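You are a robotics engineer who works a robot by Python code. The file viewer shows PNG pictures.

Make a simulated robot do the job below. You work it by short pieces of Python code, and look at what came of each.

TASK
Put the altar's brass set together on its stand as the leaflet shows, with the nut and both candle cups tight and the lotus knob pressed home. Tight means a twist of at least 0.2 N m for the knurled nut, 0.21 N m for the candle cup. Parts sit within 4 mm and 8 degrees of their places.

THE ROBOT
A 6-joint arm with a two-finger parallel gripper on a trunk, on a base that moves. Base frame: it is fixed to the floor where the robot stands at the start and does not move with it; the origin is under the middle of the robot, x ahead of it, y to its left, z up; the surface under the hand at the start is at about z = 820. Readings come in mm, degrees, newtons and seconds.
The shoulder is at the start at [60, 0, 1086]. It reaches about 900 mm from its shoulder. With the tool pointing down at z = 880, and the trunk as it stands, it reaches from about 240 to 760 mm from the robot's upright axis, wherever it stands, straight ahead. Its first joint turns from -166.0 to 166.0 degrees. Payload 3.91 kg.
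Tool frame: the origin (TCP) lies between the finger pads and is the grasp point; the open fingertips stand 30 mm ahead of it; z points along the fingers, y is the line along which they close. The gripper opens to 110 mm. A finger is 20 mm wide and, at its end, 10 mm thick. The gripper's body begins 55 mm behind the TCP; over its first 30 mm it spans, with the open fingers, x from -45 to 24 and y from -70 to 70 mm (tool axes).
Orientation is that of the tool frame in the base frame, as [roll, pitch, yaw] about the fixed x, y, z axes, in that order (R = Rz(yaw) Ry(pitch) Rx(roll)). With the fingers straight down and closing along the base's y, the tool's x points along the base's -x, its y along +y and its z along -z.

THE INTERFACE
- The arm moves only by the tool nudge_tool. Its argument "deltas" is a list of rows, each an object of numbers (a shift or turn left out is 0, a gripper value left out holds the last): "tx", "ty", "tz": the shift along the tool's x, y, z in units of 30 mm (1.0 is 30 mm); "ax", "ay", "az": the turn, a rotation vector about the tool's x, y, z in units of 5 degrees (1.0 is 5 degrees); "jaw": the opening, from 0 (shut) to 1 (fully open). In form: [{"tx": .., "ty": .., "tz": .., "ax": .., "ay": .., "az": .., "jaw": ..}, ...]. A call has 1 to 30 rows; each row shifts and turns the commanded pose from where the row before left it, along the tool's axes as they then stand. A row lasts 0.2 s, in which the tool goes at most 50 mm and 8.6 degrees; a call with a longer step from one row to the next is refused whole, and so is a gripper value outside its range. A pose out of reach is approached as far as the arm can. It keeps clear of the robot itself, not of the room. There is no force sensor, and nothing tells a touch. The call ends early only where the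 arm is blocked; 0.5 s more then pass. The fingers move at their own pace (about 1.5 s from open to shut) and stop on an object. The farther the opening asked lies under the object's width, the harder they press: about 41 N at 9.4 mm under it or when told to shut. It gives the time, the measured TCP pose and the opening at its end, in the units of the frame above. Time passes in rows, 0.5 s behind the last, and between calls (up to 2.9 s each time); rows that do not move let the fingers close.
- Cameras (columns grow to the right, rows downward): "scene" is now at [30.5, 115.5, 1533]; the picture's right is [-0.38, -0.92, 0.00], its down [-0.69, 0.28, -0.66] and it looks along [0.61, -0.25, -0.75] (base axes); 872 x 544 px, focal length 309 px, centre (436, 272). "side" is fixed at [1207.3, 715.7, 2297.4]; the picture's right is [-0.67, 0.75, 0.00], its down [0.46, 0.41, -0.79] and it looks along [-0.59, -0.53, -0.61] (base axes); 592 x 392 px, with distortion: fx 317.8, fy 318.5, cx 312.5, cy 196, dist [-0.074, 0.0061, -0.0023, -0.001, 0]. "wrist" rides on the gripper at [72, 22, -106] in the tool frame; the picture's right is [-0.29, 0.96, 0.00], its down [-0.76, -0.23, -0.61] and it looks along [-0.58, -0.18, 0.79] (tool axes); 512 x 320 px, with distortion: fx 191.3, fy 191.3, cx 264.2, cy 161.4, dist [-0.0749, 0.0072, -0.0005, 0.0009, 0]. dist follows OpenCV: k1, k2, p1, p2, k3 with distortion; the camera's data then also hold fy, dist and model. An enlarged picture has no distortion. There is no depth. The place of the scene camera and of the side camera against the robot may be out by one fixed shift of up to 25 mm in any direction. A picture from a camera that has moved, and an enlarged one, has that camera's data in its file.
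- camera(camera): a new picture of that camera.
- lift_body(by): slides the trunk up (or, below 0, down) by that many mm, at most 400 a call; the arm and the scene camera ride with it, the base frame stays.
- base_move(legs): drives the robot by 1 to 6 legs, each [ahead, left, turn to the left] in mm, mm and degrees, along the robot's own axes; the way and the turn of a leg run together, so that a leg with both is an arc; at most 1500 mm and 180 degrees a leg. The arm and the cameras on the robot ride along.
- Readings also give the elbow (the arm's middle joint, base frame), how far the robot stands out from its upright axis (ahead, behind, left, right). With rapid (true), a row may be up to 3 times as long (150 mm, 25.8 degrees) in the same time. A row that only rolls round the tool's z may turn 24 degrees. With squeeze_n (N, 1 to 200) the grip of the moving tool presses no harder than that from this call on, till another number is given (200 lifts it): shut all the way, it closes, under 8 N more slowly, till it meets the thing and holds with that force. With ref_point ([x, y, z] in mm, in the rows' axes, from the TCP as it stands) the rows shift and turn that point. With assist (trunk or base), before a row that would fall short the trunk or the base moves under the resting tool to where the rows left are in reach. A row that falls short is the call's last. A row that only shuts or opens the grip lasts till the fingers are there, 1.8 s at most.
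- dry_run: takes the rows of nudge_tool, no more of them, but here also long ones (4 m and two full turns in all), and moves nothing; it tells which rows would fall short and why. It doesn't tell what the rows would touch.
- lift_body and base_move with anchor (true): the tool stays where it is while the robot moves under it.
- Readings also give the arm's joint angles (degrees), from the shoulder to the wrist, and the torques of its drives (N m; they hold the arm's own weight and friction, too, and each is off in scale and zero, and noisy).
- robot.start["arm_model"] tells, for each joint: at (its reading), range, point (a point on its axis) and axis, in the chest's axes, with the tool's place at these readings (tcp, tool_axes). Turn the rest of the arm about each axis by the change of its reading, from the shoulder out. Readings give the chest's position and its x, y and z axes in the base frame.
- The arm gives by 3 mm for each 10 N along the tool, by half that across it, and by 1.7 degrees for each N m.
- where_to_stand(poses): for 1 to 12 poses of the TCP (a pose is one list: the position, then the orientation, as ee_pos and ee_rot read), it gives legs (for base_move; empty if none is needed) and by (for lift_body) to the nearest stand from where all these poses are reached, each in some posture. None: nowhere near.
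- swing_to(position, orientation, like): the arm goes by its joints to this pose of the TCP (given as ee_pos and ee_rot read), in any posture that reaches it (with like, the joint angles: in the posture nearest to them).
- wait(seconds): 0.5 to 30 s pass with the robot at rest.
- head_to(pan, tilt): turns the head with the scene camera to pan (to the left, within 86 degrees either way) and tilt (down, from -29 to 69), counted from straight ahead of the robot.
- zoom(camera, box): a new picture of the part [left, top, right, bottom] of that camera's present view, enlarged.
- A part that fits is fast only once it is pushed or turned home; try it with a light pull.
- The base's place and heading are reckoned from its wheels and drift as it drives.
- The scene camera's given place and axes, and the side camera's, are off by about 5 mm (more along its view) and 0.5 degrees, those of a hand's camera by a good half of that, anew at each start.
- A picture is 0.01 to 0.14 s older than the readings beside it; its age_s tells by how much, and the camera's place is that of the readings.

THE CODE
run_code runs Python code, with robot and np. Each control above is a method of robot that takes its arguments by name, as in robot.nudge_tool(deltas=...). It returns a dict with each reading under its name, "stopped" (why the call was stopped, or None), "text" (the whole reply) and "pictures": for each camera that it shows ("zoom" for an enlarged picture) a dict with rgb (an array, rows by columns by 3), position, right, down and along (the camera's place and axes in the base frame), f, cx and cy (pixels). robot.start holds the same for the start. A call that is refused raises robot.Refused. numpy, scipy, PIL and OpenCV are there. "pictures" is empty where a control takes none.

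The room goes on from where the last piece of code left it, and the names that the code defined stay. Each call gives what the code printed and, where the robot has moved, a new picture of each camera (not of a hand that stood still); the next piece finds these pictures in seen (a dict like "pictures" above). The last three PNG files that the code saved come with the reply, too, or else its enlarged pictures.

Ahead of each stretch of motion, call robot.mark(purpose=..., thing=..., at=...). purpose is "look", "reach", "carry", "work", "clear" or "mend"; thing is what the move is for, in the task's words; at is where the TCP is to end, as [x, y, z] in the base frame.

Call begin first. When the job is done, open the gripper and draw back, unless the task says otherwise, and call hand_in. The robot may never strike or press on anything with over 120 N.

Request:
begin()

```text
The code runs in /workdir/runs/start0.
time_s: 0.0
ee_pos: [347.8, -287.1, 1148.8]
ee_rot: [180.0, 0.0, -179.9]
width: 110.1
joint angles: [44.9, 17.5, 0.0, 82.5, 0.0, 80.0, -44.9]
joint torques: [0.07, -11.27, -0.32, -7.34, -0.07, 0.16, 0.04]
elbow: [118.1, -55.8, 1444.4]
trunk travel left (down, up): [-526.0, 64.0]
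robot x, y, heading: [-0.5, 4.7, -0.1]
stands out: [403.0, 296.0, 296.0, 357.0]
chest position: [0.4, -0.1, 1085.7]
chest axes: [[1.0, 0.0, -0.0003], [0.0, 1.0, 0.0001], [0.0003, -0.0001, 1.0]]
head pan, tilt: [-22.4, 48.4]
at 0 s; pictures: scene, wrist, side
```

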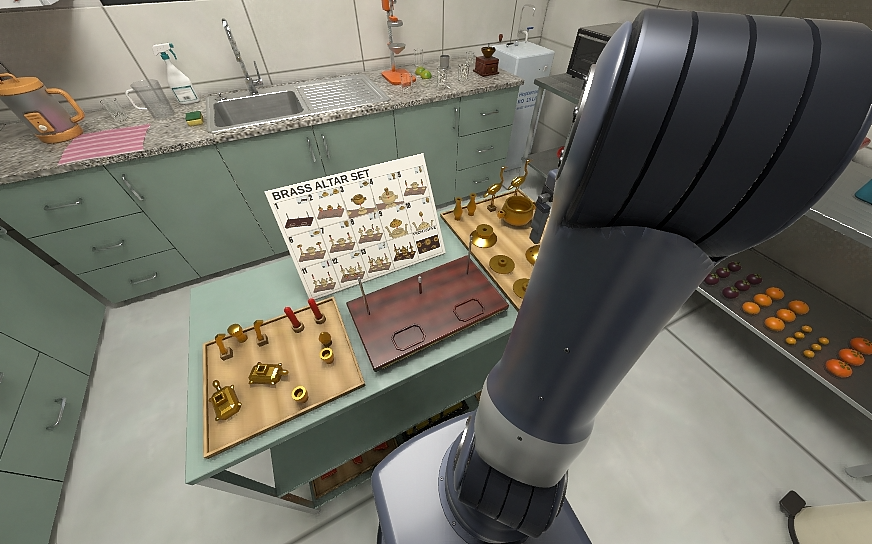

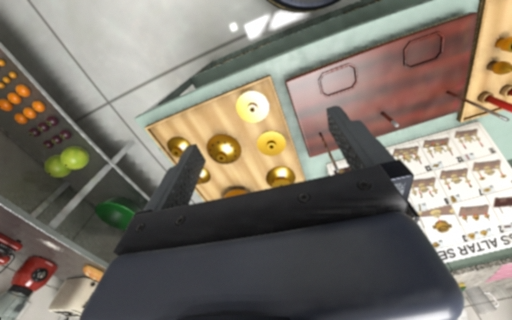

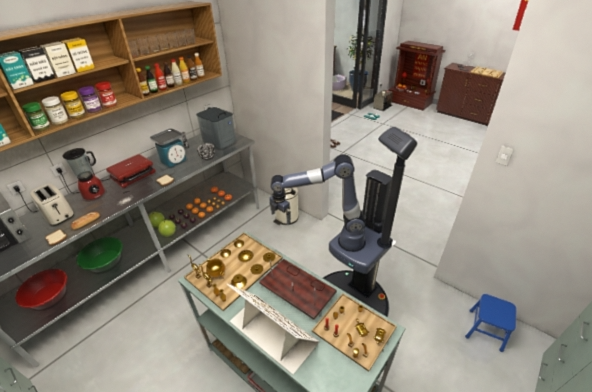

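```python
import json
print(robot.start.keys())
print(robot.start['arm_model'])
print(robot.start['text'])
r=robot.zoom(camera='scene', box=[255,145,455,305])
print({k:v for k,v in r['pictures']['zoom'].items() if k!='rgb'}, r['pictures']['zoom']['rgb'].shape)
```

```text
dict_keys(['stopped', 'text', 'time_s', 'ee_pos', 'ee_rot', 'width', 'joint angles', 'joint torques', 'elbow', 'trunk travel left (down, up)', 'robot x, y, heading', 'stands out', 'chest position', 'chest axes', 'head pan, tilt', 'pictures', 'arm_model'])
{'at': [44.9, 17.49, 0.0, 82.49, 0.0, 80.03, -44.9], 'range': [[-164.0, 164.0], [-84.0, 118.0], [0.0, 0.0], [2.0, 152.0], [-164.0, 164.0], [-115.0, 115.0], [-172.0, 172.0]], 'point': [[59.7, 0.1, -165.5], [59.7, 0.1, 0.2], [82.9, -23.0, 104.3], [116.8, -56.9, 356.4], [188.2, -127.9, 308.2], [347.6, -286.8, 268.7], [347.6, -286.8, 198.7]], 'axis': [[0.0003, -0.0001, -1.0], [0.7059, 0.7083, 0.0001], [0.0, 0.0, 0.0], [0.7059, 0.7083, 0.0001], [0.6977, -0.6952, -0.173], [0.7059, 0.7083, 0.0001], [0.0002, -0.0001, -1.0]], 'slides': [False, False, False, False, False, False, False], 'tcp': [347.6, -286.8, 63.7], 'tool_axes': [[-1.0, 0.0, -0.0002], [0.0, 1.0, -0.0001], [0.0002, -0.0001, -1.0]]}
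time_s: 0.0
ee_pos: [347.8, -287.1, 1148.8]
ee_rot: [180.0, 0.0, -179.9]
width: 110.1
joint angles: [44.9, 17.5, 0.0, 82.5, 0.0, 80.0, -44.9]
joint torques: [0.07, -11.27, -0.32, -7.34, -0.07, 0.16, 0.04]
elbow: [118.1, -55.8, 1444.4]
trunk travel left (down, up): [-526.0, 64.0]
robot x, y, heading: [-0.5, 4.7, -0.1]
stands out: [403.0, 296.0, 296.0, 357.0]
chest position: [0.4, -0.1, 1085.7]
chest axes: [[1.0, 0.0, -0.0003], [0.0, 1.0, 0.0001], [0.0003, -0.0001, 1.0]]
head pan, tilt: [-22.4, 48.4]
{'position': array([  30.5,  115.5, 1533. ]), 'right': array([-0.3809, -0.9246,  0.    ]), 'down': array([-0.6914,  0.2849, -0.6639]), 'along': array([ 0.6138, -0.2529, -0.7478]), 'f': 1052.1, 'cx': 711.4, 'cy': 431.8, 'age_s': 0.069} (544, 872, 3)
at 0 s; pictures: 002_zoom.png
```

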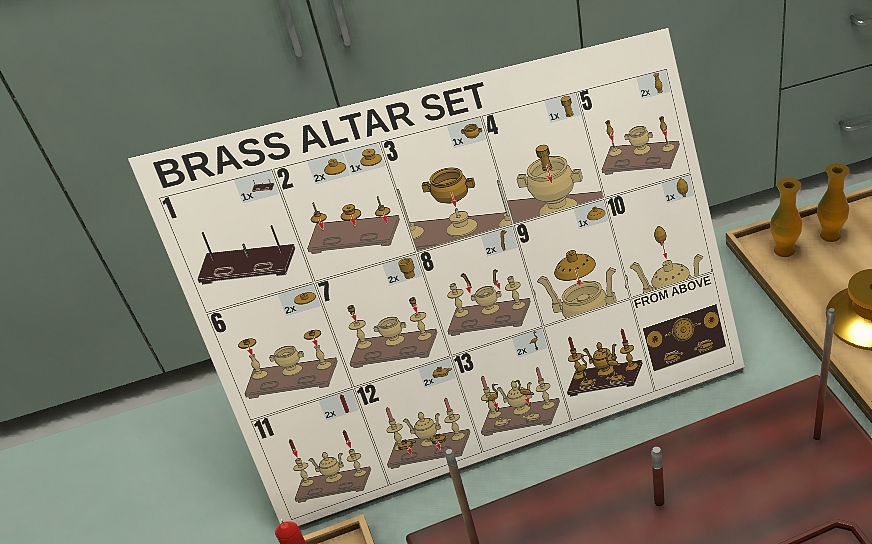

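```python
import cv2
from PIL import Image
def save(name,img): Image.fromarray(img).save(name)
def Z(cam,box):
    r=robot.zoom(camera=cam, box=box); return r['pictures']['zoom']
zs=[]
for box in ([270,175,370,237],[345,160,445,222],[280,210,380,272],[350,195,450,257],[290,245,390,307],[355,222,455,285]):
    zs.append(Z('scene',box))
print([(z['f'],z['rgb'].shape) for z in zs])
# rectify the leaflet from the zoom pictures
def proj(p,P):
    d=np.asarray(P,float)-p['position']
    z=d@p['along']
    return np.stack([p['cx']+p['f']*(d@p['right'])/z, p['cy']+p['f']*(d@p['down'])/z],-1)
def ray(p,u,v):
    d=p['along']+p['right']*(u-p['cx'])/p['f']+p['down']*(v-p['cy'])/p['f']
    return d/np.linalg.norm(d)
z0=r['pictures']['zoom']
corners=np.array([[128,158],[668,28],[745,371],[287,527]],float)
W,H=2600,1800
out=np.zeros((H,W,3),np.float32); wt=np.zeros((H,W,1),np.float32)
for z in zs:
    c=np.array([proj(z,z0['position']+1000*ray(z0,*q)) for q in corners],np.float32)
    M=cv2.getPerspectiveTransform(c,np.array([[0,0],[W,0],[W,H],[0,H]],np.float32))
    im=cv2.warpPerspective(z['rgb'],M,(W,H),flags=cv2.INTER_CUBIC).astype(np.float32)
    m=np.zeros(z['rgb'].shape[:2],np.float32); m[3:-3,3:-3]=1
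    m=cv2.warpPerspective(m,M,(W,H))[...,None]
    out+=im*m; wt+=m
leaf=(out/np.maximum(wt,1e-3)).clip(0,255).astype(np.uint8)
save('leaf_a.png',leaf[200:760]); save('leaf_b.png',leaf[720:1290]); save('leaf_c.png',leaf[1230:])
```

```text
[(2698.3, (544, 872, 3)), (2698.3, (544, 872, 3)), (2698.3, (544, 872, 3)), (2698.3, (544, 872, 3)), (2698.3, (544, 872, 3)), (2672.0, (544, 872, 3))]
at 0 s; pictures: none, as the robot has not moved
```

```python
import os
print(os.getcwd(), os.listdir('.'))
```

```text
/workdir/runs/start0 ['leaf_a.png', 'now.json', '.link', '.new', '.mark', '.shown', 'leaf_b.png', 'printed.txt', 'leaf_c.png', 'pics']
at 0 s; pictures: none, as the robot has not moved
```

View /workdir/runs/start0/leaf_a.png

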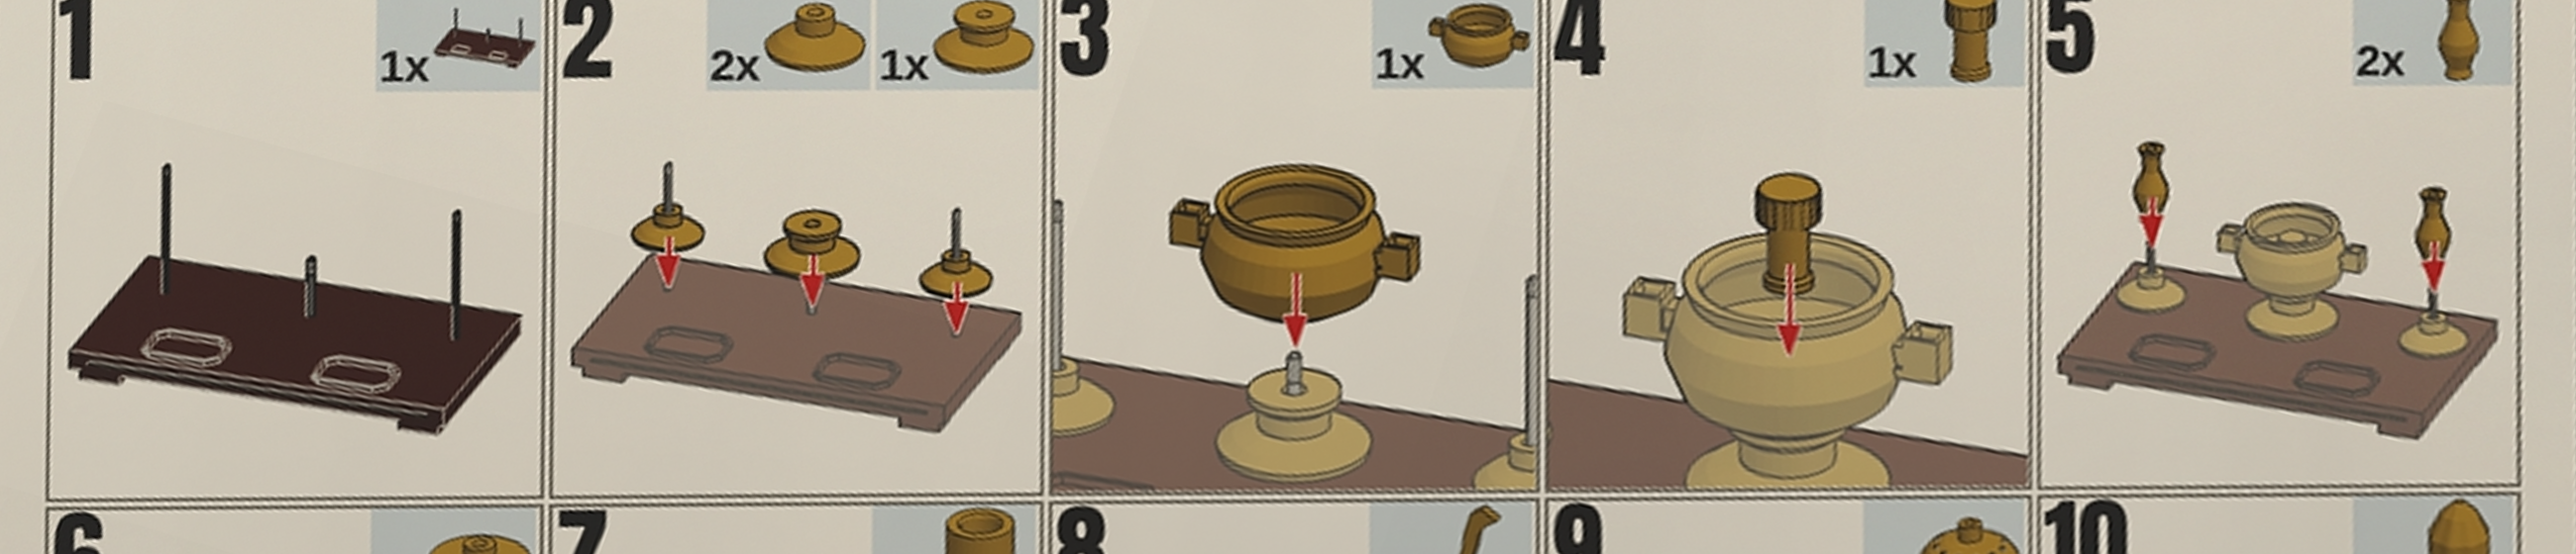

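View /workdir/runs/start0/leaf_b.png

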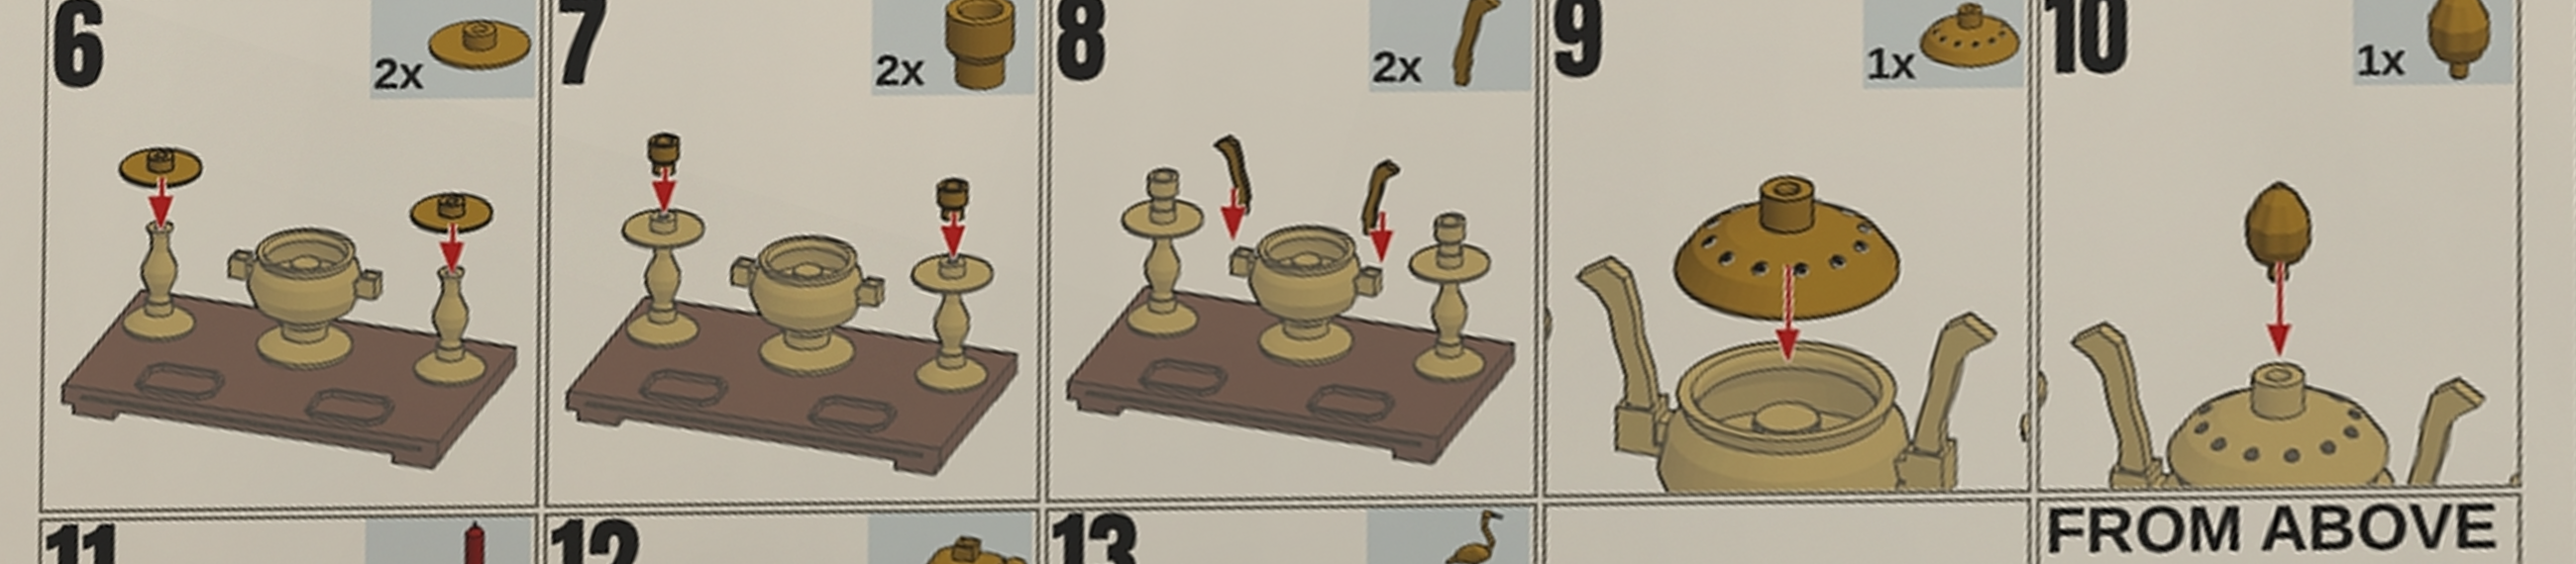

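View /workdir/runs/start0/leaf_c.png

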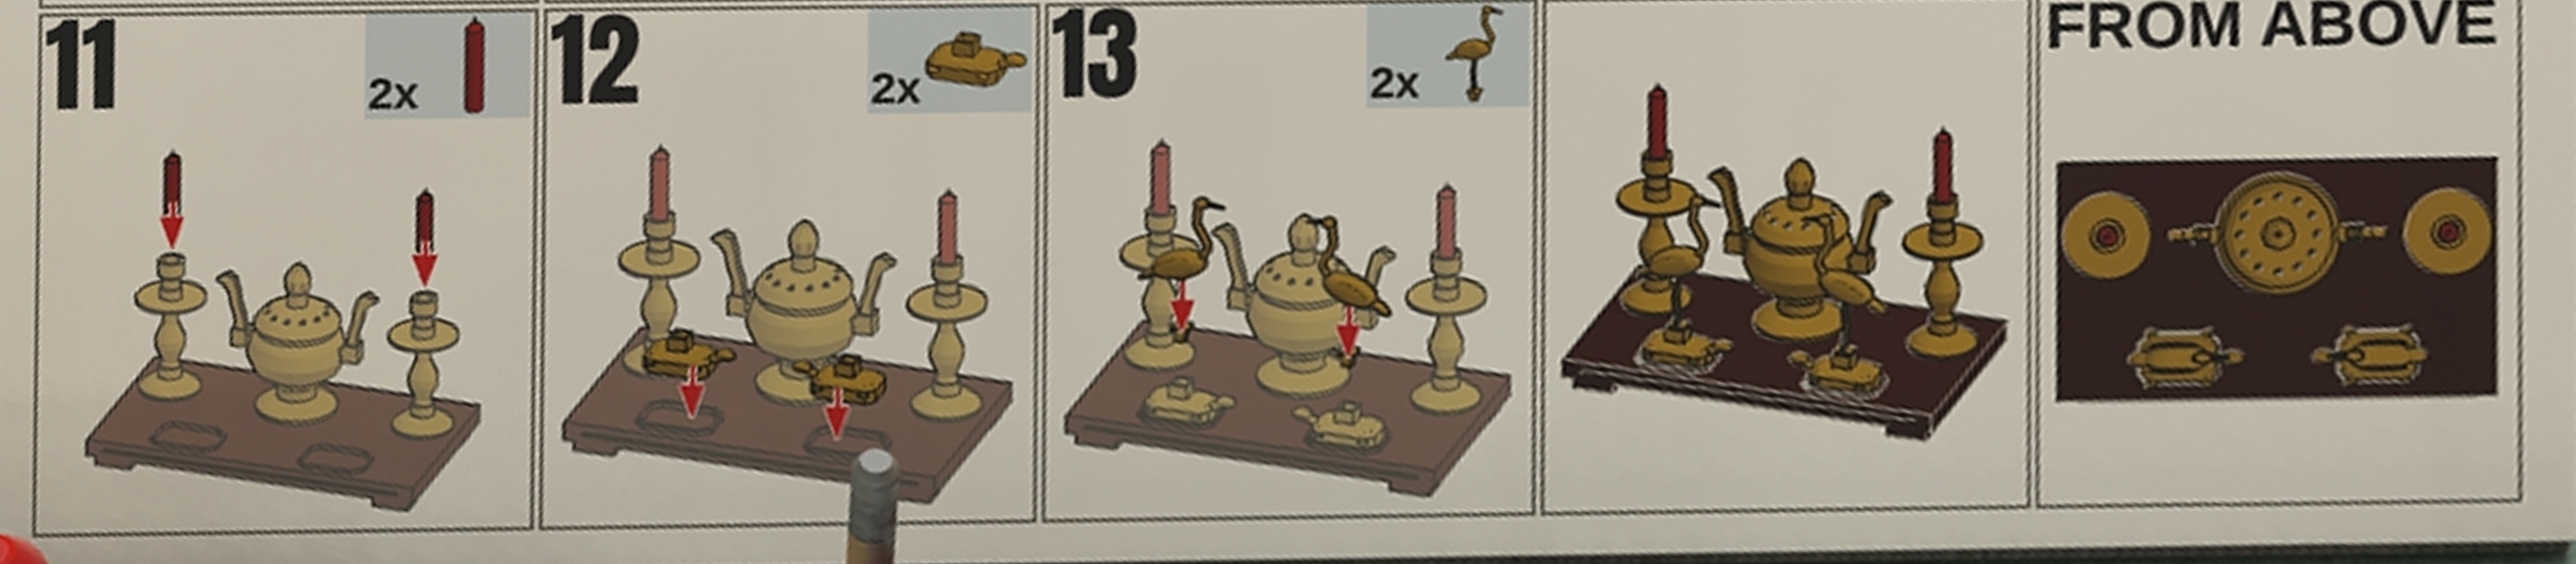

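```python
S0=robot.start['pictures']
a=Z('scene',[190,290,380,460]); b=Z('scene',[430,150,560,310]); c=Z('scene',[335,225,520,380])
```

```text
at 0 s; pictures: 009_zoom.png, 010_zoom.png, 011_zoom.png
```

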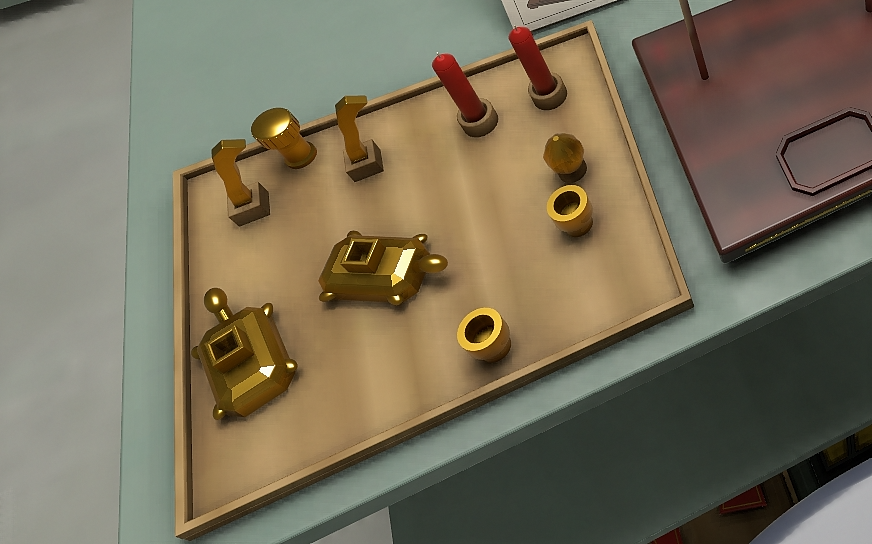

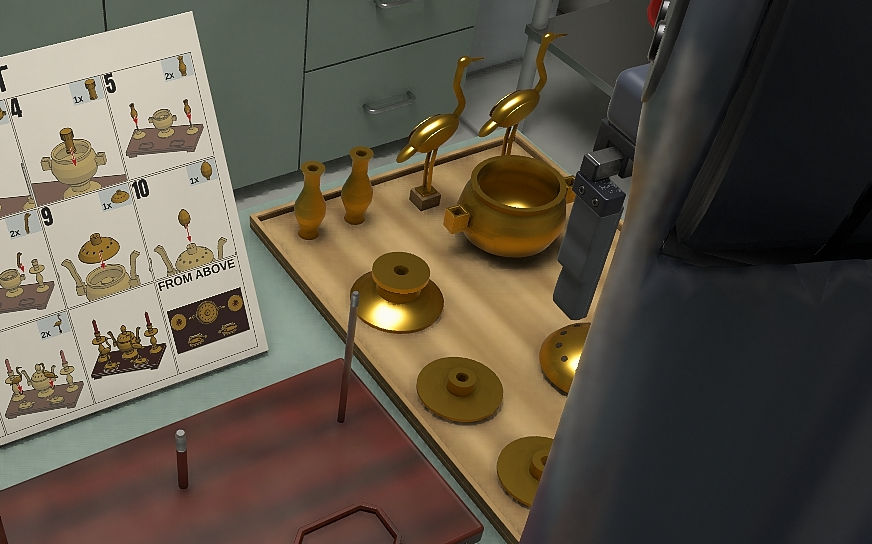

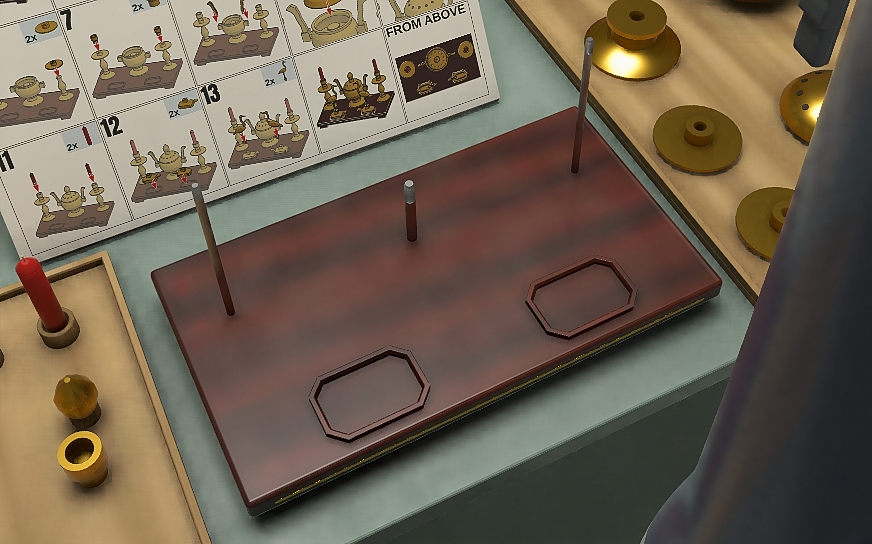

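```python
d=Z('side',[175,228,285,312]); e=Z('wrist',[135,65,315,205]); f=Z('side',[250,250,400,375])
for k,p in S0.items(): print(k,{a:b for a,b in p.items() if a!='rgb'})
```

```text
scene {'position': array([  30.5,  115.5, 1533. ]), 'right': array([-0.3809, -0.9246,  0.    ]), 'down': array([-0.6914,  0.2849, -0.6639]), 'along': array([ 0.6138, -0.2529, -0.7478]), 'f': 309.4, 'cx': 436.0, 'cy': 272.0, 'age_s': 0.069}
wrist {'position': array([ 276.4, -263.7, 1255.5]), 'right': array([ 2.907e-01,  9.569e-01, -6.000e-04]), 'down': array([ 0.7607, -0.2307,  0.6068]), 'along': array([ 0.5804, -0.1768, -0.7949]), 'f': 191.3, 'cx': 264.2, 'cy': 161.4, 'fy': 191.3, 'dist': array([-0.0749,  0.0072, -0.0005,  0.0009,  0.    ]), 'model': 'radial', 'age_s': 0.087}
side {'position': array([1207.3,  715.7, 2297.4]), 'right': array([-0.6659,  0.7461,  0.    ]), 'down': array([ 0.4556,  0.4066, -0.7919]), 'along': array([-0.5908, -0.5273, -0.6106]), 'f': 317.8, 'cx': 312.5, 'cy': 196.0, 'fy': 318.5, 'dist': array([-0.074 ,  0.0061, -0.0023, -0.001 ,  0.    ]), 'model': 'radial', 'age_s': 0.099}
at 0 s; pictures: 012_zoom.png, 013_zoom.png, 014_zoom.png
```

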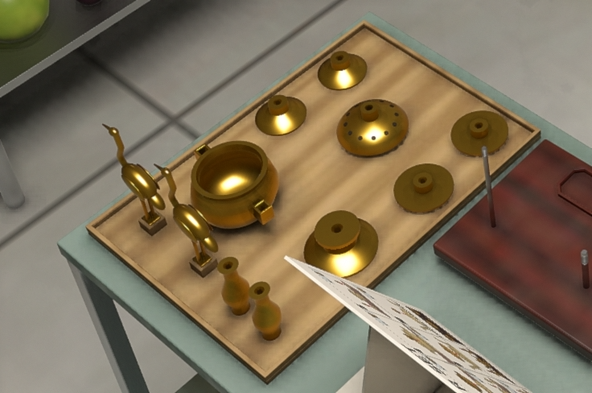

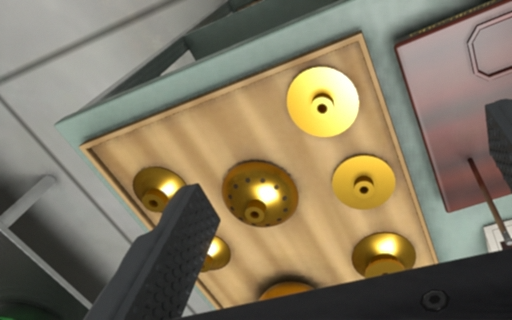

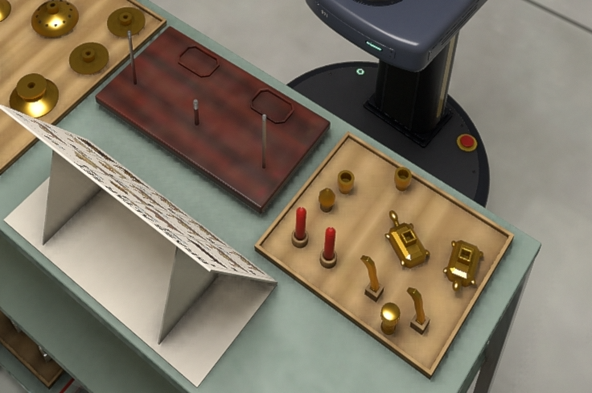

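```python
lib='''
import numpy as np, cv2, pickle
from PIL import Image
from scipy.spatial.transform import Rotation as Rot
from scipy.optimize import least_squares
def save(name,img): Image.fromarray(img).save(name)
def proj(p,P):
    d=np.asarray(P,float)-p['position']
    z=d@p['along']
    x=(d@p['right'])/z; y=(d@p['down'])/z
    if p.get('dist') is not None:
        k1,k2,p1,p2,k3=p['dist']; r2=x*x+y*y; s=1+k1*r2+k2*r2*r2
        x,y=x*s+2*p1*x*y+p2*(r2+2*x*x), y*s+p1*(r2+2*y*y)+2*p2*x*y
    return np.stack([p['cx']+p['f']*x, p['cy']+p.get('fy',p['f'])*y],-1)
def ray(p,u,v):
    x=(u-p['cx'])/p['f']; y=(v-p['cy'])/p.get('fy',p['f'])
    if p.get('dist') is not None:
        x,y=cv2.undistortPointsIter(np.array([[[x,y]]],float),np.eye(3),np.array(p['dist'],float),None,None,(3,50,1e-9))[0,0]
    d=p['along']+p['right']*x+p['down']*y
    return d/np.linalg.norm(d)
def onz(p,u,v,z):
    d=ray(p,u,v); return p['position']+d*(z-p['position'][2])/d[2]
def tri(*obs):
    A=np.zeros((3,3)); b=np.zeros(3)
    for p,u,v in obs:
        d=ray(p,u,v); M=np.eye(3)-np.outer(d,d); A+=M; b+=M@p['position']
    X=np.linalg.solve(A,b)
    res=[float(np.linalg.norm(np.cross(X-p['position'],ray(p,u,v)))) for p,u,v in obs]
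    return X,np.round(res,2)
def RM(e): return Rot.from_euler('xyz',e,degrees=True).as_matrix()
'''
open('lib.py','w').write(lib); exec(lib)
np.set_printoptions(precision=2,suppress=True)
for nm,o in dict(rodR_top=[(c,589,40),(d,485,149)],rodR_bot=[(c,575,172),(d,493,226),(e,471,159)],rodC_top=[(c,409,184),(f,196,102)],rodC_bot=[(c,412,240),(f,196,124)],rodL_top=[(c,196,186),(f,264,116)],rodL_bot=[(c,231,314),(f,264,168)],
   pan1=[(b,462,377),(d,422,177),(e,364,188)],foot=[(b,401,270),(d,338,228)],pan2=[(d,480,124),(e,322,108)],lid=[(d,369,104),(e,254,214)],cf1=[(d,341,57),(e,153,203)],
   stem1=[(b,313,166),(d,259,289)],stem2=[(b,360,152),(d,228,264)],cup1=[(a,567,204),(f,346,177)],cup2=[(a,481,329),(f,403,173)],nut=[(a,273,123),(f,390,311)],
   cand1=[(a,518,29),(f,300,207)],cand2=[(a,441,56),(f,329,227)],beak1=[(b,484,58),(d,154,163)],beak2=[(b,567,34),(d,103,124)],
   ).items():
    print(nm,*tri(*o))
```

```text
rodR_top [ 529.89 -184.61 1017.4 ] [0.14 0.14]
rodR_bot [ 527.93 -194.41  864.26] [10.12  2.89  9.1 ]
rodC_top [516.68 -40.35 938.88] [0.27 0.27]
rodC_bot [516.91 -41.62 874.04] [1.52 1.52]
rodL_top [ 502.82  103.27 1016.25] [0.24 0.24]
rodL_bot [502.89 104.31 874.15] [0.29 0.29]
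pan1 [ 534.08 -316.26  863.21] [11.28  2.14 10.42]
foot [ 664.26 -312.32  892.34] [0.57 0.57]
pan2 [ 421.91 -334.38  858.99] [1.32 1.32]
lid [ 509.21 -446.47  883.91] [2.79 2.79]
cf1 [ 471.78 -558.86  866.37] [2.5 2.5]
stem1 [ 791.21 -279.85  933.83] [1.15 1.15]
stem2 [ 795.07 -333.1   934.  ] [1.88 1.88]
cup1 [429.31 221.45 883.58] [0.49 0.49]
cup2 [360.6  287.73 884.36] [0.08 0.08]
nut [568.94 408.88 898.01] [0.82 0.82]
cand1 [550.19 221.6  942.11] [1.59 1.59]
cand2 [546.32 276.07 942.44] [1.84 1.84]
beak1 [ 793.64 -457.64 1008.22] [1.93 1.93]
beak2 [ 800.91 -555.85 1008.23] [1.18 1.18]
at 0 s; pictures: none, as the robot has not moved
```

```python
g1=Z('side',[255,165,325,235]); w1=Z('wrist',[280,10,490,140]); g2=Z('scene',[505,170,585,260])
```

```text
at 0 s; pictures: 015_zoom.png, 016_zoom.png, 017_zoom.png
```

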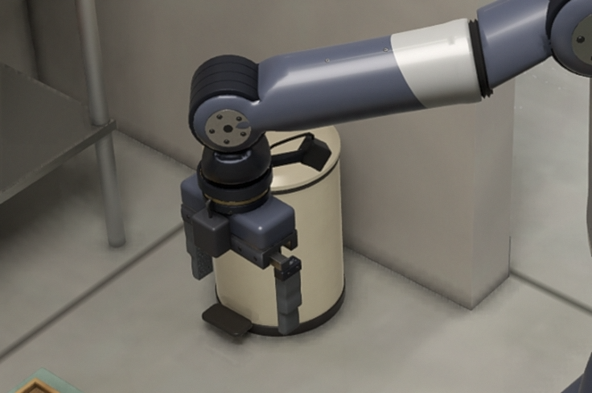

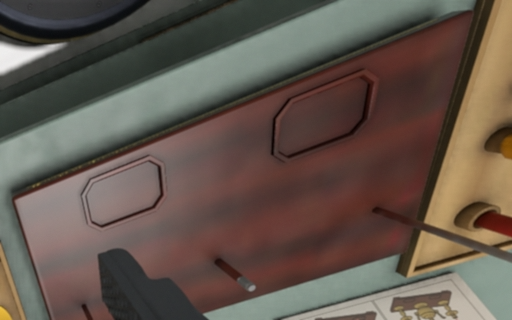

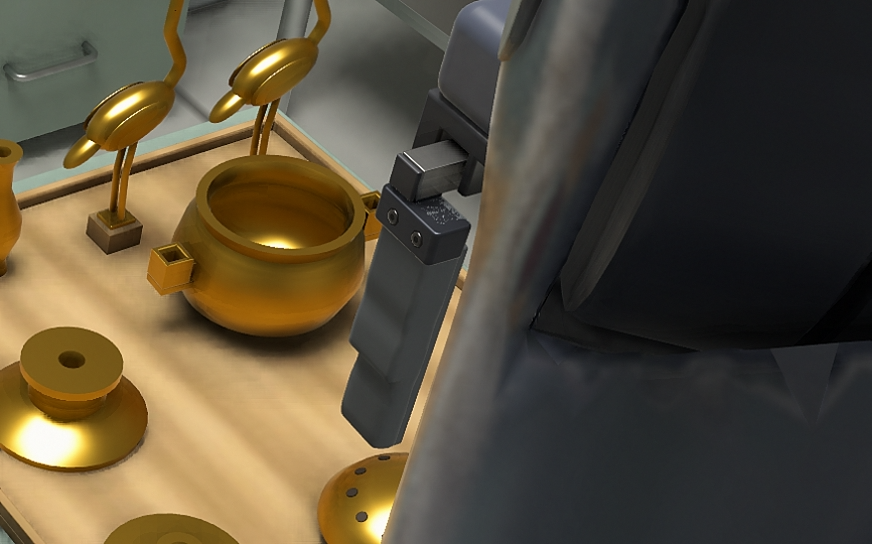

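```python
def toolpts(rd,pts):
    return np.asarray(rd['ee_pos'])+np.asarray(pts,float)@RM(rd['ee_rot']).T
def overlay(p,segs,crop=None,s=2,col=(0,255,0)):
    im=cv2.resize(p['rgb'],None,fx=s,fy=s,interpolation=cv2.INTER_CUBIC).copy()
    for sg in segs:
        q=(proj(p,sg)+0.0)*s
        cv2.polylines(im,[np.round((q-0.5)*16).astype(np.int32)],False,col,1,cv2.LINE_AA,4)
    if crop: im=im[crop[1]*s:crop[3]*s,crop[0]*s:crop[2]*s]
    return im
def fingers(rd,w=None):
    w=rd['width'] if w is None else w; out=[]
    for sg in (1,-1):
        y0,y1=sg*w/2,sg*(w/2+10)
        out.append(toolpts(rd,[[-10,y0,30],[10,y0,30],[10,y1,30],[-10,y1,30],[-10,y0,30]]))
        for x in(-10,10):
            for y in (y0,y1): out.append(toolpts(rd,[[x,y,30],[x,y,0]]))
    return out
st=robot.start
g1b=Z('side',[265,195,305,230]); g2b=Z('scene',[522,222,552,252]); w2=Z('wrist',[305,95,385,160]); w3=Z('wrist',[150,135,230,200])
ims=[overlay(p,fingers(st),s=1) for p in (g1b,g2b,w2,w3)]
def mosaic(ims,cols=2):
    h=max(i.shape[0] for i in ims); w=max(i.shape[1] for i in ims); rows=(len(ims)+cols-1)//cols
    out=np.zeros((rows*h,cols*w,3),np.uint8)
    for k,i in enumerate(ims): out[k//cols*h:k//cols*h+i.shape[0],k%cols*w:k%cols*w+i.shape[1]]=i
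    return out
save('m1.png',mosaic(ims))
print([p['f'] for p in (g1b,g2b,w2,w3)])
```

```text
[3562.9, 4951.1, 906.1, 913.0]
at 0 s; pictures: m1.png
```

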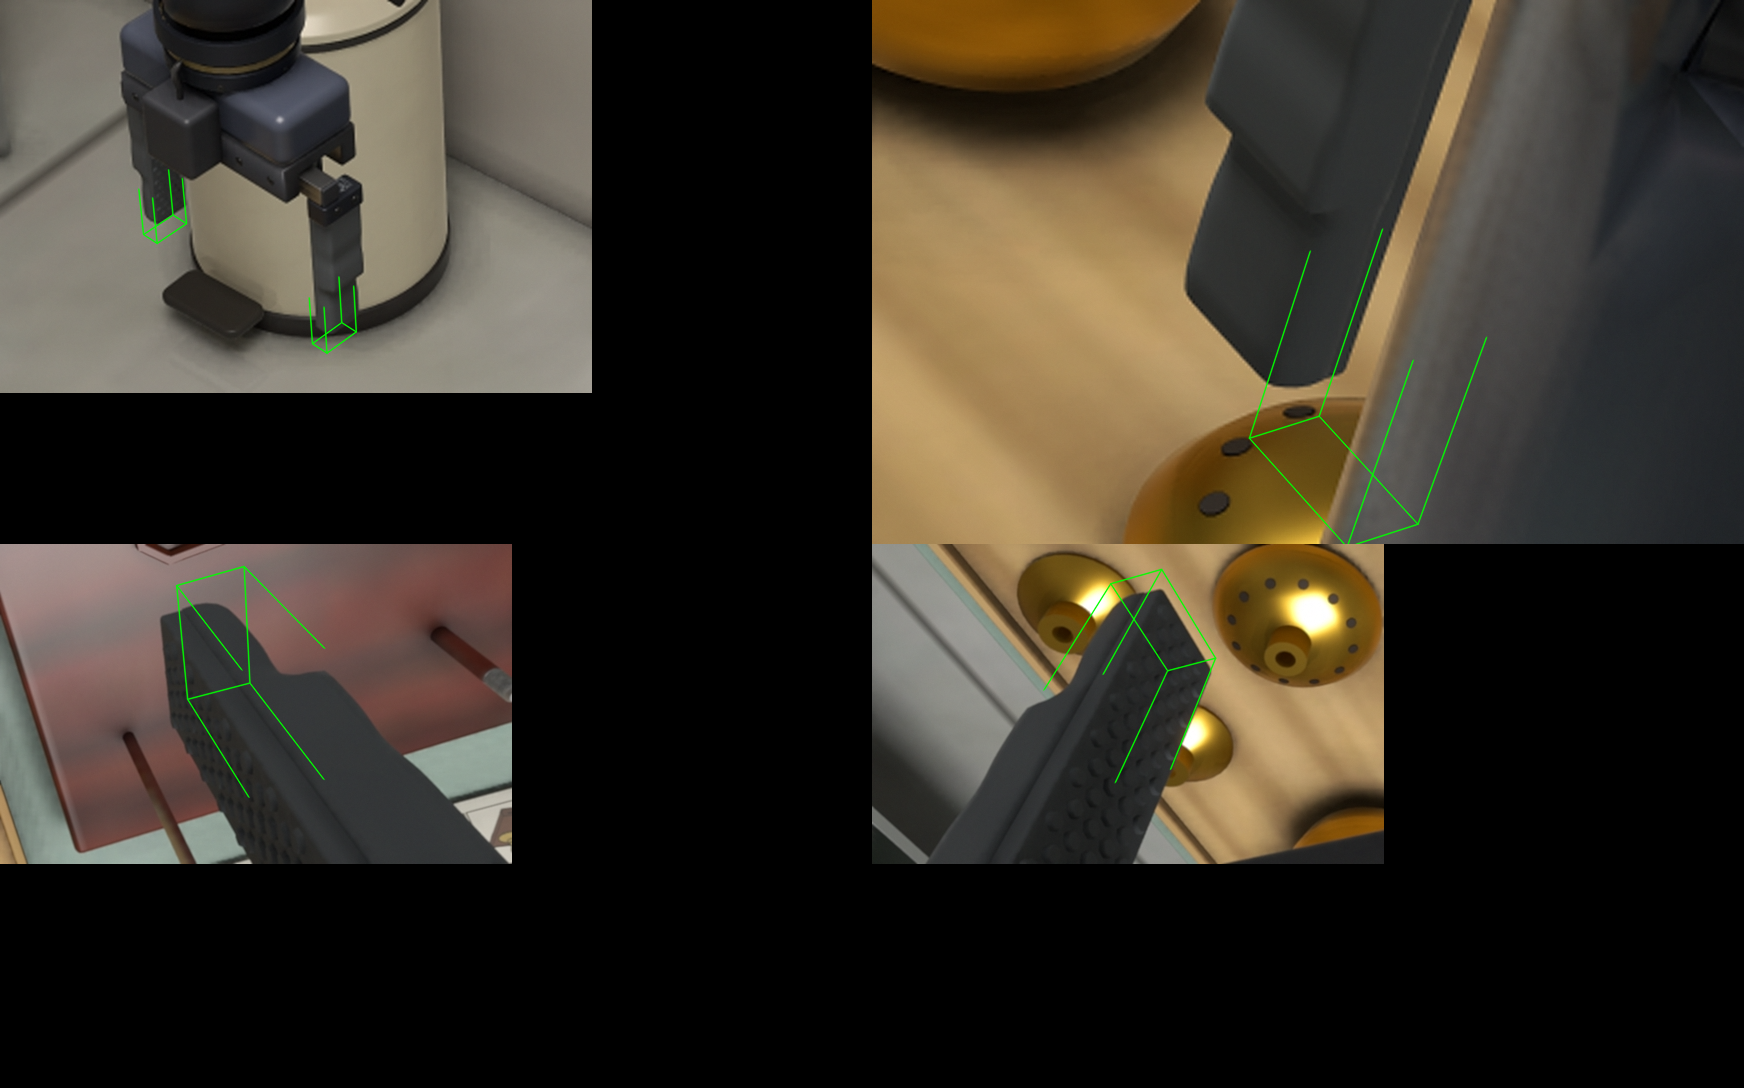

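```python
lib2='''
CAL={'scene':np.zeros(6),'side':np.zeros(6),'wrist':np.zeros(6)}
def cor(p,cal=None):
    cal=CAL if cal is None else cal
    c=cal[p['cam']]; R=np.stack([p['right'],p['down'],p['along']],1)
    U,_,V=np.linalg.svd(R); R=U@V
    q=dict(p); q['position']=p['position']+(R@c[:3] if p['cam']=='wrist' else c[:3])
    R2=R@Rot.from_rotvec(np.radians(c[3:])).as_matrix()
    q['right'],q['down'],q['along']=R2.T
    return q
def Z(cam,box):
    r=robot.zoom(camera=cam, box=[float(x) for x in box]); p=r['pictures']['zoom']; p['cam']=cam; p['rd']=dict(RD); return p
def Zat(cam,P,half):
    # zoom on a 3D point; half = half width in px of the plain picture
    base=cor(CAM(cam)); u,v=proj(base,P); H,W=base['rgb'].shape[:2]; hv=half*H/W
    u=min(max(u,half),W-half); v=min(max(v,hv),H-hv)
    return Z(cam,[u-half,v-hv,u+half,v+hv])
_cc={}
def CAM(cam):
    key=(cam,RD['time_s'])
    if key not in _cc:
        p=robot.camera(camera=cam)['pictures'][cam]; p['cam']=cam; p['rd']=dict(RD); _cc[key]=p
    return _cc[key]
OBS={}   # name -> list of (pic,u,v,sigma_px)
FIX=[]   # (pic,point in base,u,v,sigma_mm)
def ob(name,p,u,v,s=1.5): OBS.setdefault(name,[]).append((p,u,v,s))
PT={}
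def BA(verbose=True):
    names=[n for n in OBS if len(OBS[n])>=2]
    X0=[tri(*[(cor(p),u,v) for p,u,v,s in OBS[n]])[0] for n in names]
    rays={n:[] for n in names}
    def camray(p,u,v):
        d=ray(p,u,v); return np.array([d@p['right'],d@p['down']])/(d@p['along'])
    for n in names: rays[n]=[camray(p,u,v) for p,u,v,s in OBS[n]]
    fr=[camray(p,u,v) for p,P,u,v,s in FIX]
    def fun(x,show=False):
        cal={'scene':x[0:6],'side':x[6:12],'wrist':x[12:18]}; sh=x[18:21]; r=[]; cache={}
        def C(p):
            if id(p) not in cache: cache[id(p)]=cor(p,cal)
            return cache[id(p)]
        r+=list(sh/15)+list((x[0:3]-sh)/5)+list((x[6:9]-sh)/5)+list(x[3:6]/0.4)+list(x[9:12]/0.4)+list(x[12:15]/3)+list(x[15:18]/0.3)
        for k,n in enumerate(names):
            X=x[21+3*k:24+3*k]; out=[]
            for (p,u,v,s),xy in zip(OBS[n],rays[n]):
                q=C(p); d=X-q['position']; z=d@q['along']
                e=np.array([d@q['right'],d@q['down']])-xy*z
                sg=np.hypot(s*z/p['f'],0.3 if p['cam']=='wrist' else 0.15)
                r+=list(e/sg); out.append(p['cam'][:2]+' %.1f,%.1f'%tuple(e))
            if show: print(n,X,' | '.join(out))
        for (p,P,u,v,s),xy in zip(FIX,fr):
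            q=C(p); d=P-q['position']; z=d@q['along']
            e=np.array([d@q['right'],d@q['down']])-xy*z
            r+=list(e/s)
            if show: print('fix',p['cam'],e)
        return np.array(r)
    x0=np.concatenate([CAL['scene'],CAL['side'],CAL['wrist'],CAL['scene'][:3],np.ravel(X0)])
    s=least_squares(fun,x0,loss='soft_l1',f_scale=2.0); x=s.x
    CAL.update(scene=x[0:6],side=x[6:12],wrist=x[12:18])
    for k,n in enumerate(names): PT[n]=x[21+3*k:24+3*k]
    if verbose: fun(x,True)
    sd=np.sqrt(np.diag(np.linalg.inv(s.jac.T@s.jac)))
    print(CAL); print('sd',sd[:18],'pt',sd[21:24])
'''
open('lib2.py','w').write(lib2); exec(lib2)
RD={k:v for k,v in st.items() if k not in('pictures','text','arm_model')}
for p in (a,b,c,g2,g2b): p['cam']='scene'
for p in (d,f,g1,g1b): p['cam']='side'
for p in (e,w1,w2,w3): p['cam']='wrist'
P0=dict(a=a,b=b,c=c,d=d,e=e,f=f,w1=w1,w2=w2,w3=w3,g1b=g1b,g2b=g2b,z0=z0); z0['cam']='scene'
for nm,o in dict(rodR_top=[(c,589,40),(d,485,149)],rodC_top=[(c,409,184),(f,196,102),(w1,252,288)],rodL_top=[(c,196,186),(f,264,116)],
   pan1=[(b,462,377),(d,422,177),(e,364,188)],foot=[(b,401,270),(d,338,228)],pan2=[(d,480,124),(e,322,108)],lid=[(d,369,104),(e,254,214),(w3,413,115)],cf1=[(d,341,57),(w3,190,90)],
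   stem1=[(b,313,166),(d,259,289)],stem2=[(b,360,152),(d,228,264)],cup1=[(a,567,204),(f,346,177)],cup2=[(a,481,329),(f,403,173)],nut=[(a,273,123),(f,390,311)],
   beak1=[(b,484,58),(d,154,163)],beak2=[(b,567,34),(d,103,124)],rodL_bot=[(c,231,313),(f,264,167),(w1,377,210)],rodC_bot=[(c,412,238),(f,196,122),(w1,220,262)],rodR_bot=[(c,575,170),(d,493,225),(w2,128,193)],
   leafTL=[(z0,128,158),(f,209,272)],leafTR=[(z0,668,28),(d,285,257)],leafBL=[(z0,287,527),(f,277,284)]).items():
    for p,u,v in o: ob(nm,p,u,v,1.5 if 'leaf' not in nm else 4)
FIX.append((g2b,toolpts(st,[0,65,30]),355,340,1.0))
FIX.append((g1b,toolpts(st,[-10,65,30]),329,336,1.5))
# pad's inner end edge (middle) in the wrist camera
FIX.append((w2,toolpts(st,[0,55,30]),166,126,0.7))
FIX.append((w3,toolpts(st,[0,-55,30]),315,86,0.7))
BA()
```

```text
rodR_top [ 523.44 -195.93  994.24] sc -0.3,0.3 | si -0.7,-0.8
rodC_top [510.97 -51.23 915.4 ] sc -0.1,0.2 | si -1.6,-0.6 | wr 0.2,-0.0
rodL_top [497.11  93.77 994.13] sc -0.1,0.1 | si -0.5,-0.3
pan1 [ 530.83 -319.58  848.42] sc 0.8,0.1 | si 1.7,1.4 | wr -0.0,1.7
foot [ 657.96 -324.9   867.65] sc -0.3,0.3 | si -0.5,-0.6
pan2 [ 422.79 -334.29  848.52] si -0.9,-0.3 | wr 0.4,-0.4
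lid [ 510.95 -444.73  875.99] si 1.6,1.3 | wr 0.1,0.8 | wr -0.3,0.1
cf1 [ 473.14 -559.56  858.44] si -0.5,-0.6 | wr 0.1,-0.1
stem1 [ 785.42 -292.42  909.52] sc -0.1,0.1 | si -0.1,-0.1
stem2 [ 789.18 -346.    909.39] sc 0.3,-0.3 | si 0.4,0.5
cup1 [423.53 213.09 861.18] sc 0.0,-0.0 | si 0.2,0.1
cup2 [354.91 279.69 862.33] sc -0.0,0.0 | si -0.2,-0.0
nut [564.   400.56 876.4 ] sc 0.0,-0.0 | si 0.0,0.0
beak1 [ 787.44 -471.44  983.7 ] sc 0.3,-0.2 | si 0.3,0.5
beak2 [ 794.51 -570.65  983.53] sc -0.2,0.2 | si -0.2,-0.5
rodL_bot [497.19  94.6  852.69] sc -0.0,-0.3 | si -0.7,0.5 | wr 0.0,-0.7
rodC_bot [509.85 -51.05 854.26] sc 0.2,-0.6 | si 1.7,1.4 | wr -0.2,-0.7
rodR_bot [ 523.92 -197.29  853.16] sc 0.0,0.0 | si -0.3,-0.1 | wr 0.0,-0.0
leafTL [ 772.96  242.58 1084.39] sc 0.1,-0.1 | si 0.2,0.1
leafTR [ 798.85 -177.38 1084.39] sc -0.2,0.2 | si -0.3,-0.3
leafBL [624.25 230.31 823.85] sc -0.6,0.6 | si -3.2,-1.1
fix scene [-0.06  0.11]
fix side [ 0.18 -0.59]
fix wrist [ 0.04 -0.13]
fix wrist [0.02 0.03]
{'scene': array([ -7.08,  -7.3 , -18.84,  -0.08,   0.22,   0.23]), 'side': array([ -5.48,  -8.93, -17.18,  -0.1 ,   0.02,  -0.  ]), 'wrist': array([ 1.18, -2.65, -3.27,  0.07,  0.14, -0.34])}
sd [2.77 3.7  3.89 0.26 0.26 0.26 6.22 6.62 7.82 0.21 0.2  0.25 0.9  0.87
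 1.24 0.24 0.24 0.23] pt [1.89 1.74 2.33]
at 0 s; pictures: none, as the robot has not moved
```

```python
lib3='''
def warp(p,O,U,V,ur,vr,s=6,grid=10,lab=True):
    # picture of the plane O+u*U+v*V; u to the right, v up
    q=cor(p); us=np.arange(ur[0],ur[1],1/s)+0.5/s; vs=np.arange(vr[1],vr[0],-1/s)-0.5/s
    uu,vv=np.meshgrid(us,vs); P=np.asarray(O,float)+uu[...,None]*np.asarray(U,float)+vv[...,None]*np.asarray(V,float)
    m=proj(q,P).astype(np.float32)-0.5
    im=cv2.remap(p['rgb'],m[...,0],m[...,1],cv2.INTER_CUBIC)
    if grid:
        ov=im.copy()
        for u in np.arange(np.ceil(ur[0]/grid)*grid,ur[1],grid):
            x=int(round((u-ur[0])*s-0.5)); cv2.line(ov,(x,0),(x,im.shape[0]),(0,255,255),1)
        for v in np.arange(np.ceil(vr[0]/grid)*grid,vr[1],grid):
            y=int(round((vr[1]-v)*s-0.5)); cv2.line(ov,(0,y),(im.shape[1],y),(0,255,255),1)
        im=cv2.addWeighted(im,0.72,ov,0.28,0)
        for u in np.arange(np.ceil(ur[0]/grid)*grid,ur[1],grid):
            x=int(round((u-ur[0])*s)); cv2.putText(im,'%d'%u,(x+1,11),0,0.36,(255,255,255),1,cv2.LINE_AA)
        for v in np.arange(np.ceil(vr[0]/grid)*grid,vr[1],grid):
            y=int(round((vr[1]-v)*s)); cv2.putText(im,'%d'%v,(1,y-2),0,0.36,(255,255,255),1,cv2.LINE_AA)
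    return im
def prof(p,xy,r,zr,s=6,grid=10):
    q=cor(p); d=np.array([xy[0],xy[1],0])-q['position']; d[2]=0; d/=np.linalg.norm(d)
    return warp(p,[xy[0],xy[1],0],[d[1],-d[0],0],[0,0,1],(-r,r),zr,s,grid)
def top(p,xy,z,r,s=6,grid=10):
    # seen from above: up is base x, right is base -y (labels: -y and x)
    return warp(p,[0,0,z],[0,-1,0],[1,0,0],(-xy[1]-r,-xy[1]+r),(xy[0]-r,xy[0]+r),s,grid)
def mosaic(ims,cols=2):
    rows=[ims[i:i+cols] for i in range(0,len(ims),cols)]; out=[]
    for r in rows:
        h=max(i.shape[0] for i in r); out.append(np.hstack([np.pad(i,((0,h-i.shape[0]),(0,4),(0,0))) for i in r]))
    w=max(o.shape[1] for o in out)
    return np.vstack([np.pad(o,((0,4),(0,w-o.shape[1]),(0,0))) for o in out])
'''
open('lib3.py','w').write(lib3); exec(lib3)
ims=[]
for n,cam,r,zr in (('foot','scene',55,(785,895)),('pan1','scene',55,(785,895)),('cf1','side',55,(785,895)),('lid','side',55,(785,895)),('stem1','scene',30,(810,920)),('cup1','scene',30,(810,920)),('nut','scene',30,(810,920))):
    P=PT[n].copy(); P[2]=np.mean(zr)
    p=Zat(cam,P,45 if cam=='scene' else 35); P0[n+'_z']=p
    ims.append(prof(p,PT[n],r,zr,5))
save('m1.png',mosaic(ims[:3]+ims[3:],3)[:,:])
```

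```text
at 0 s; pictures: m1.png
```

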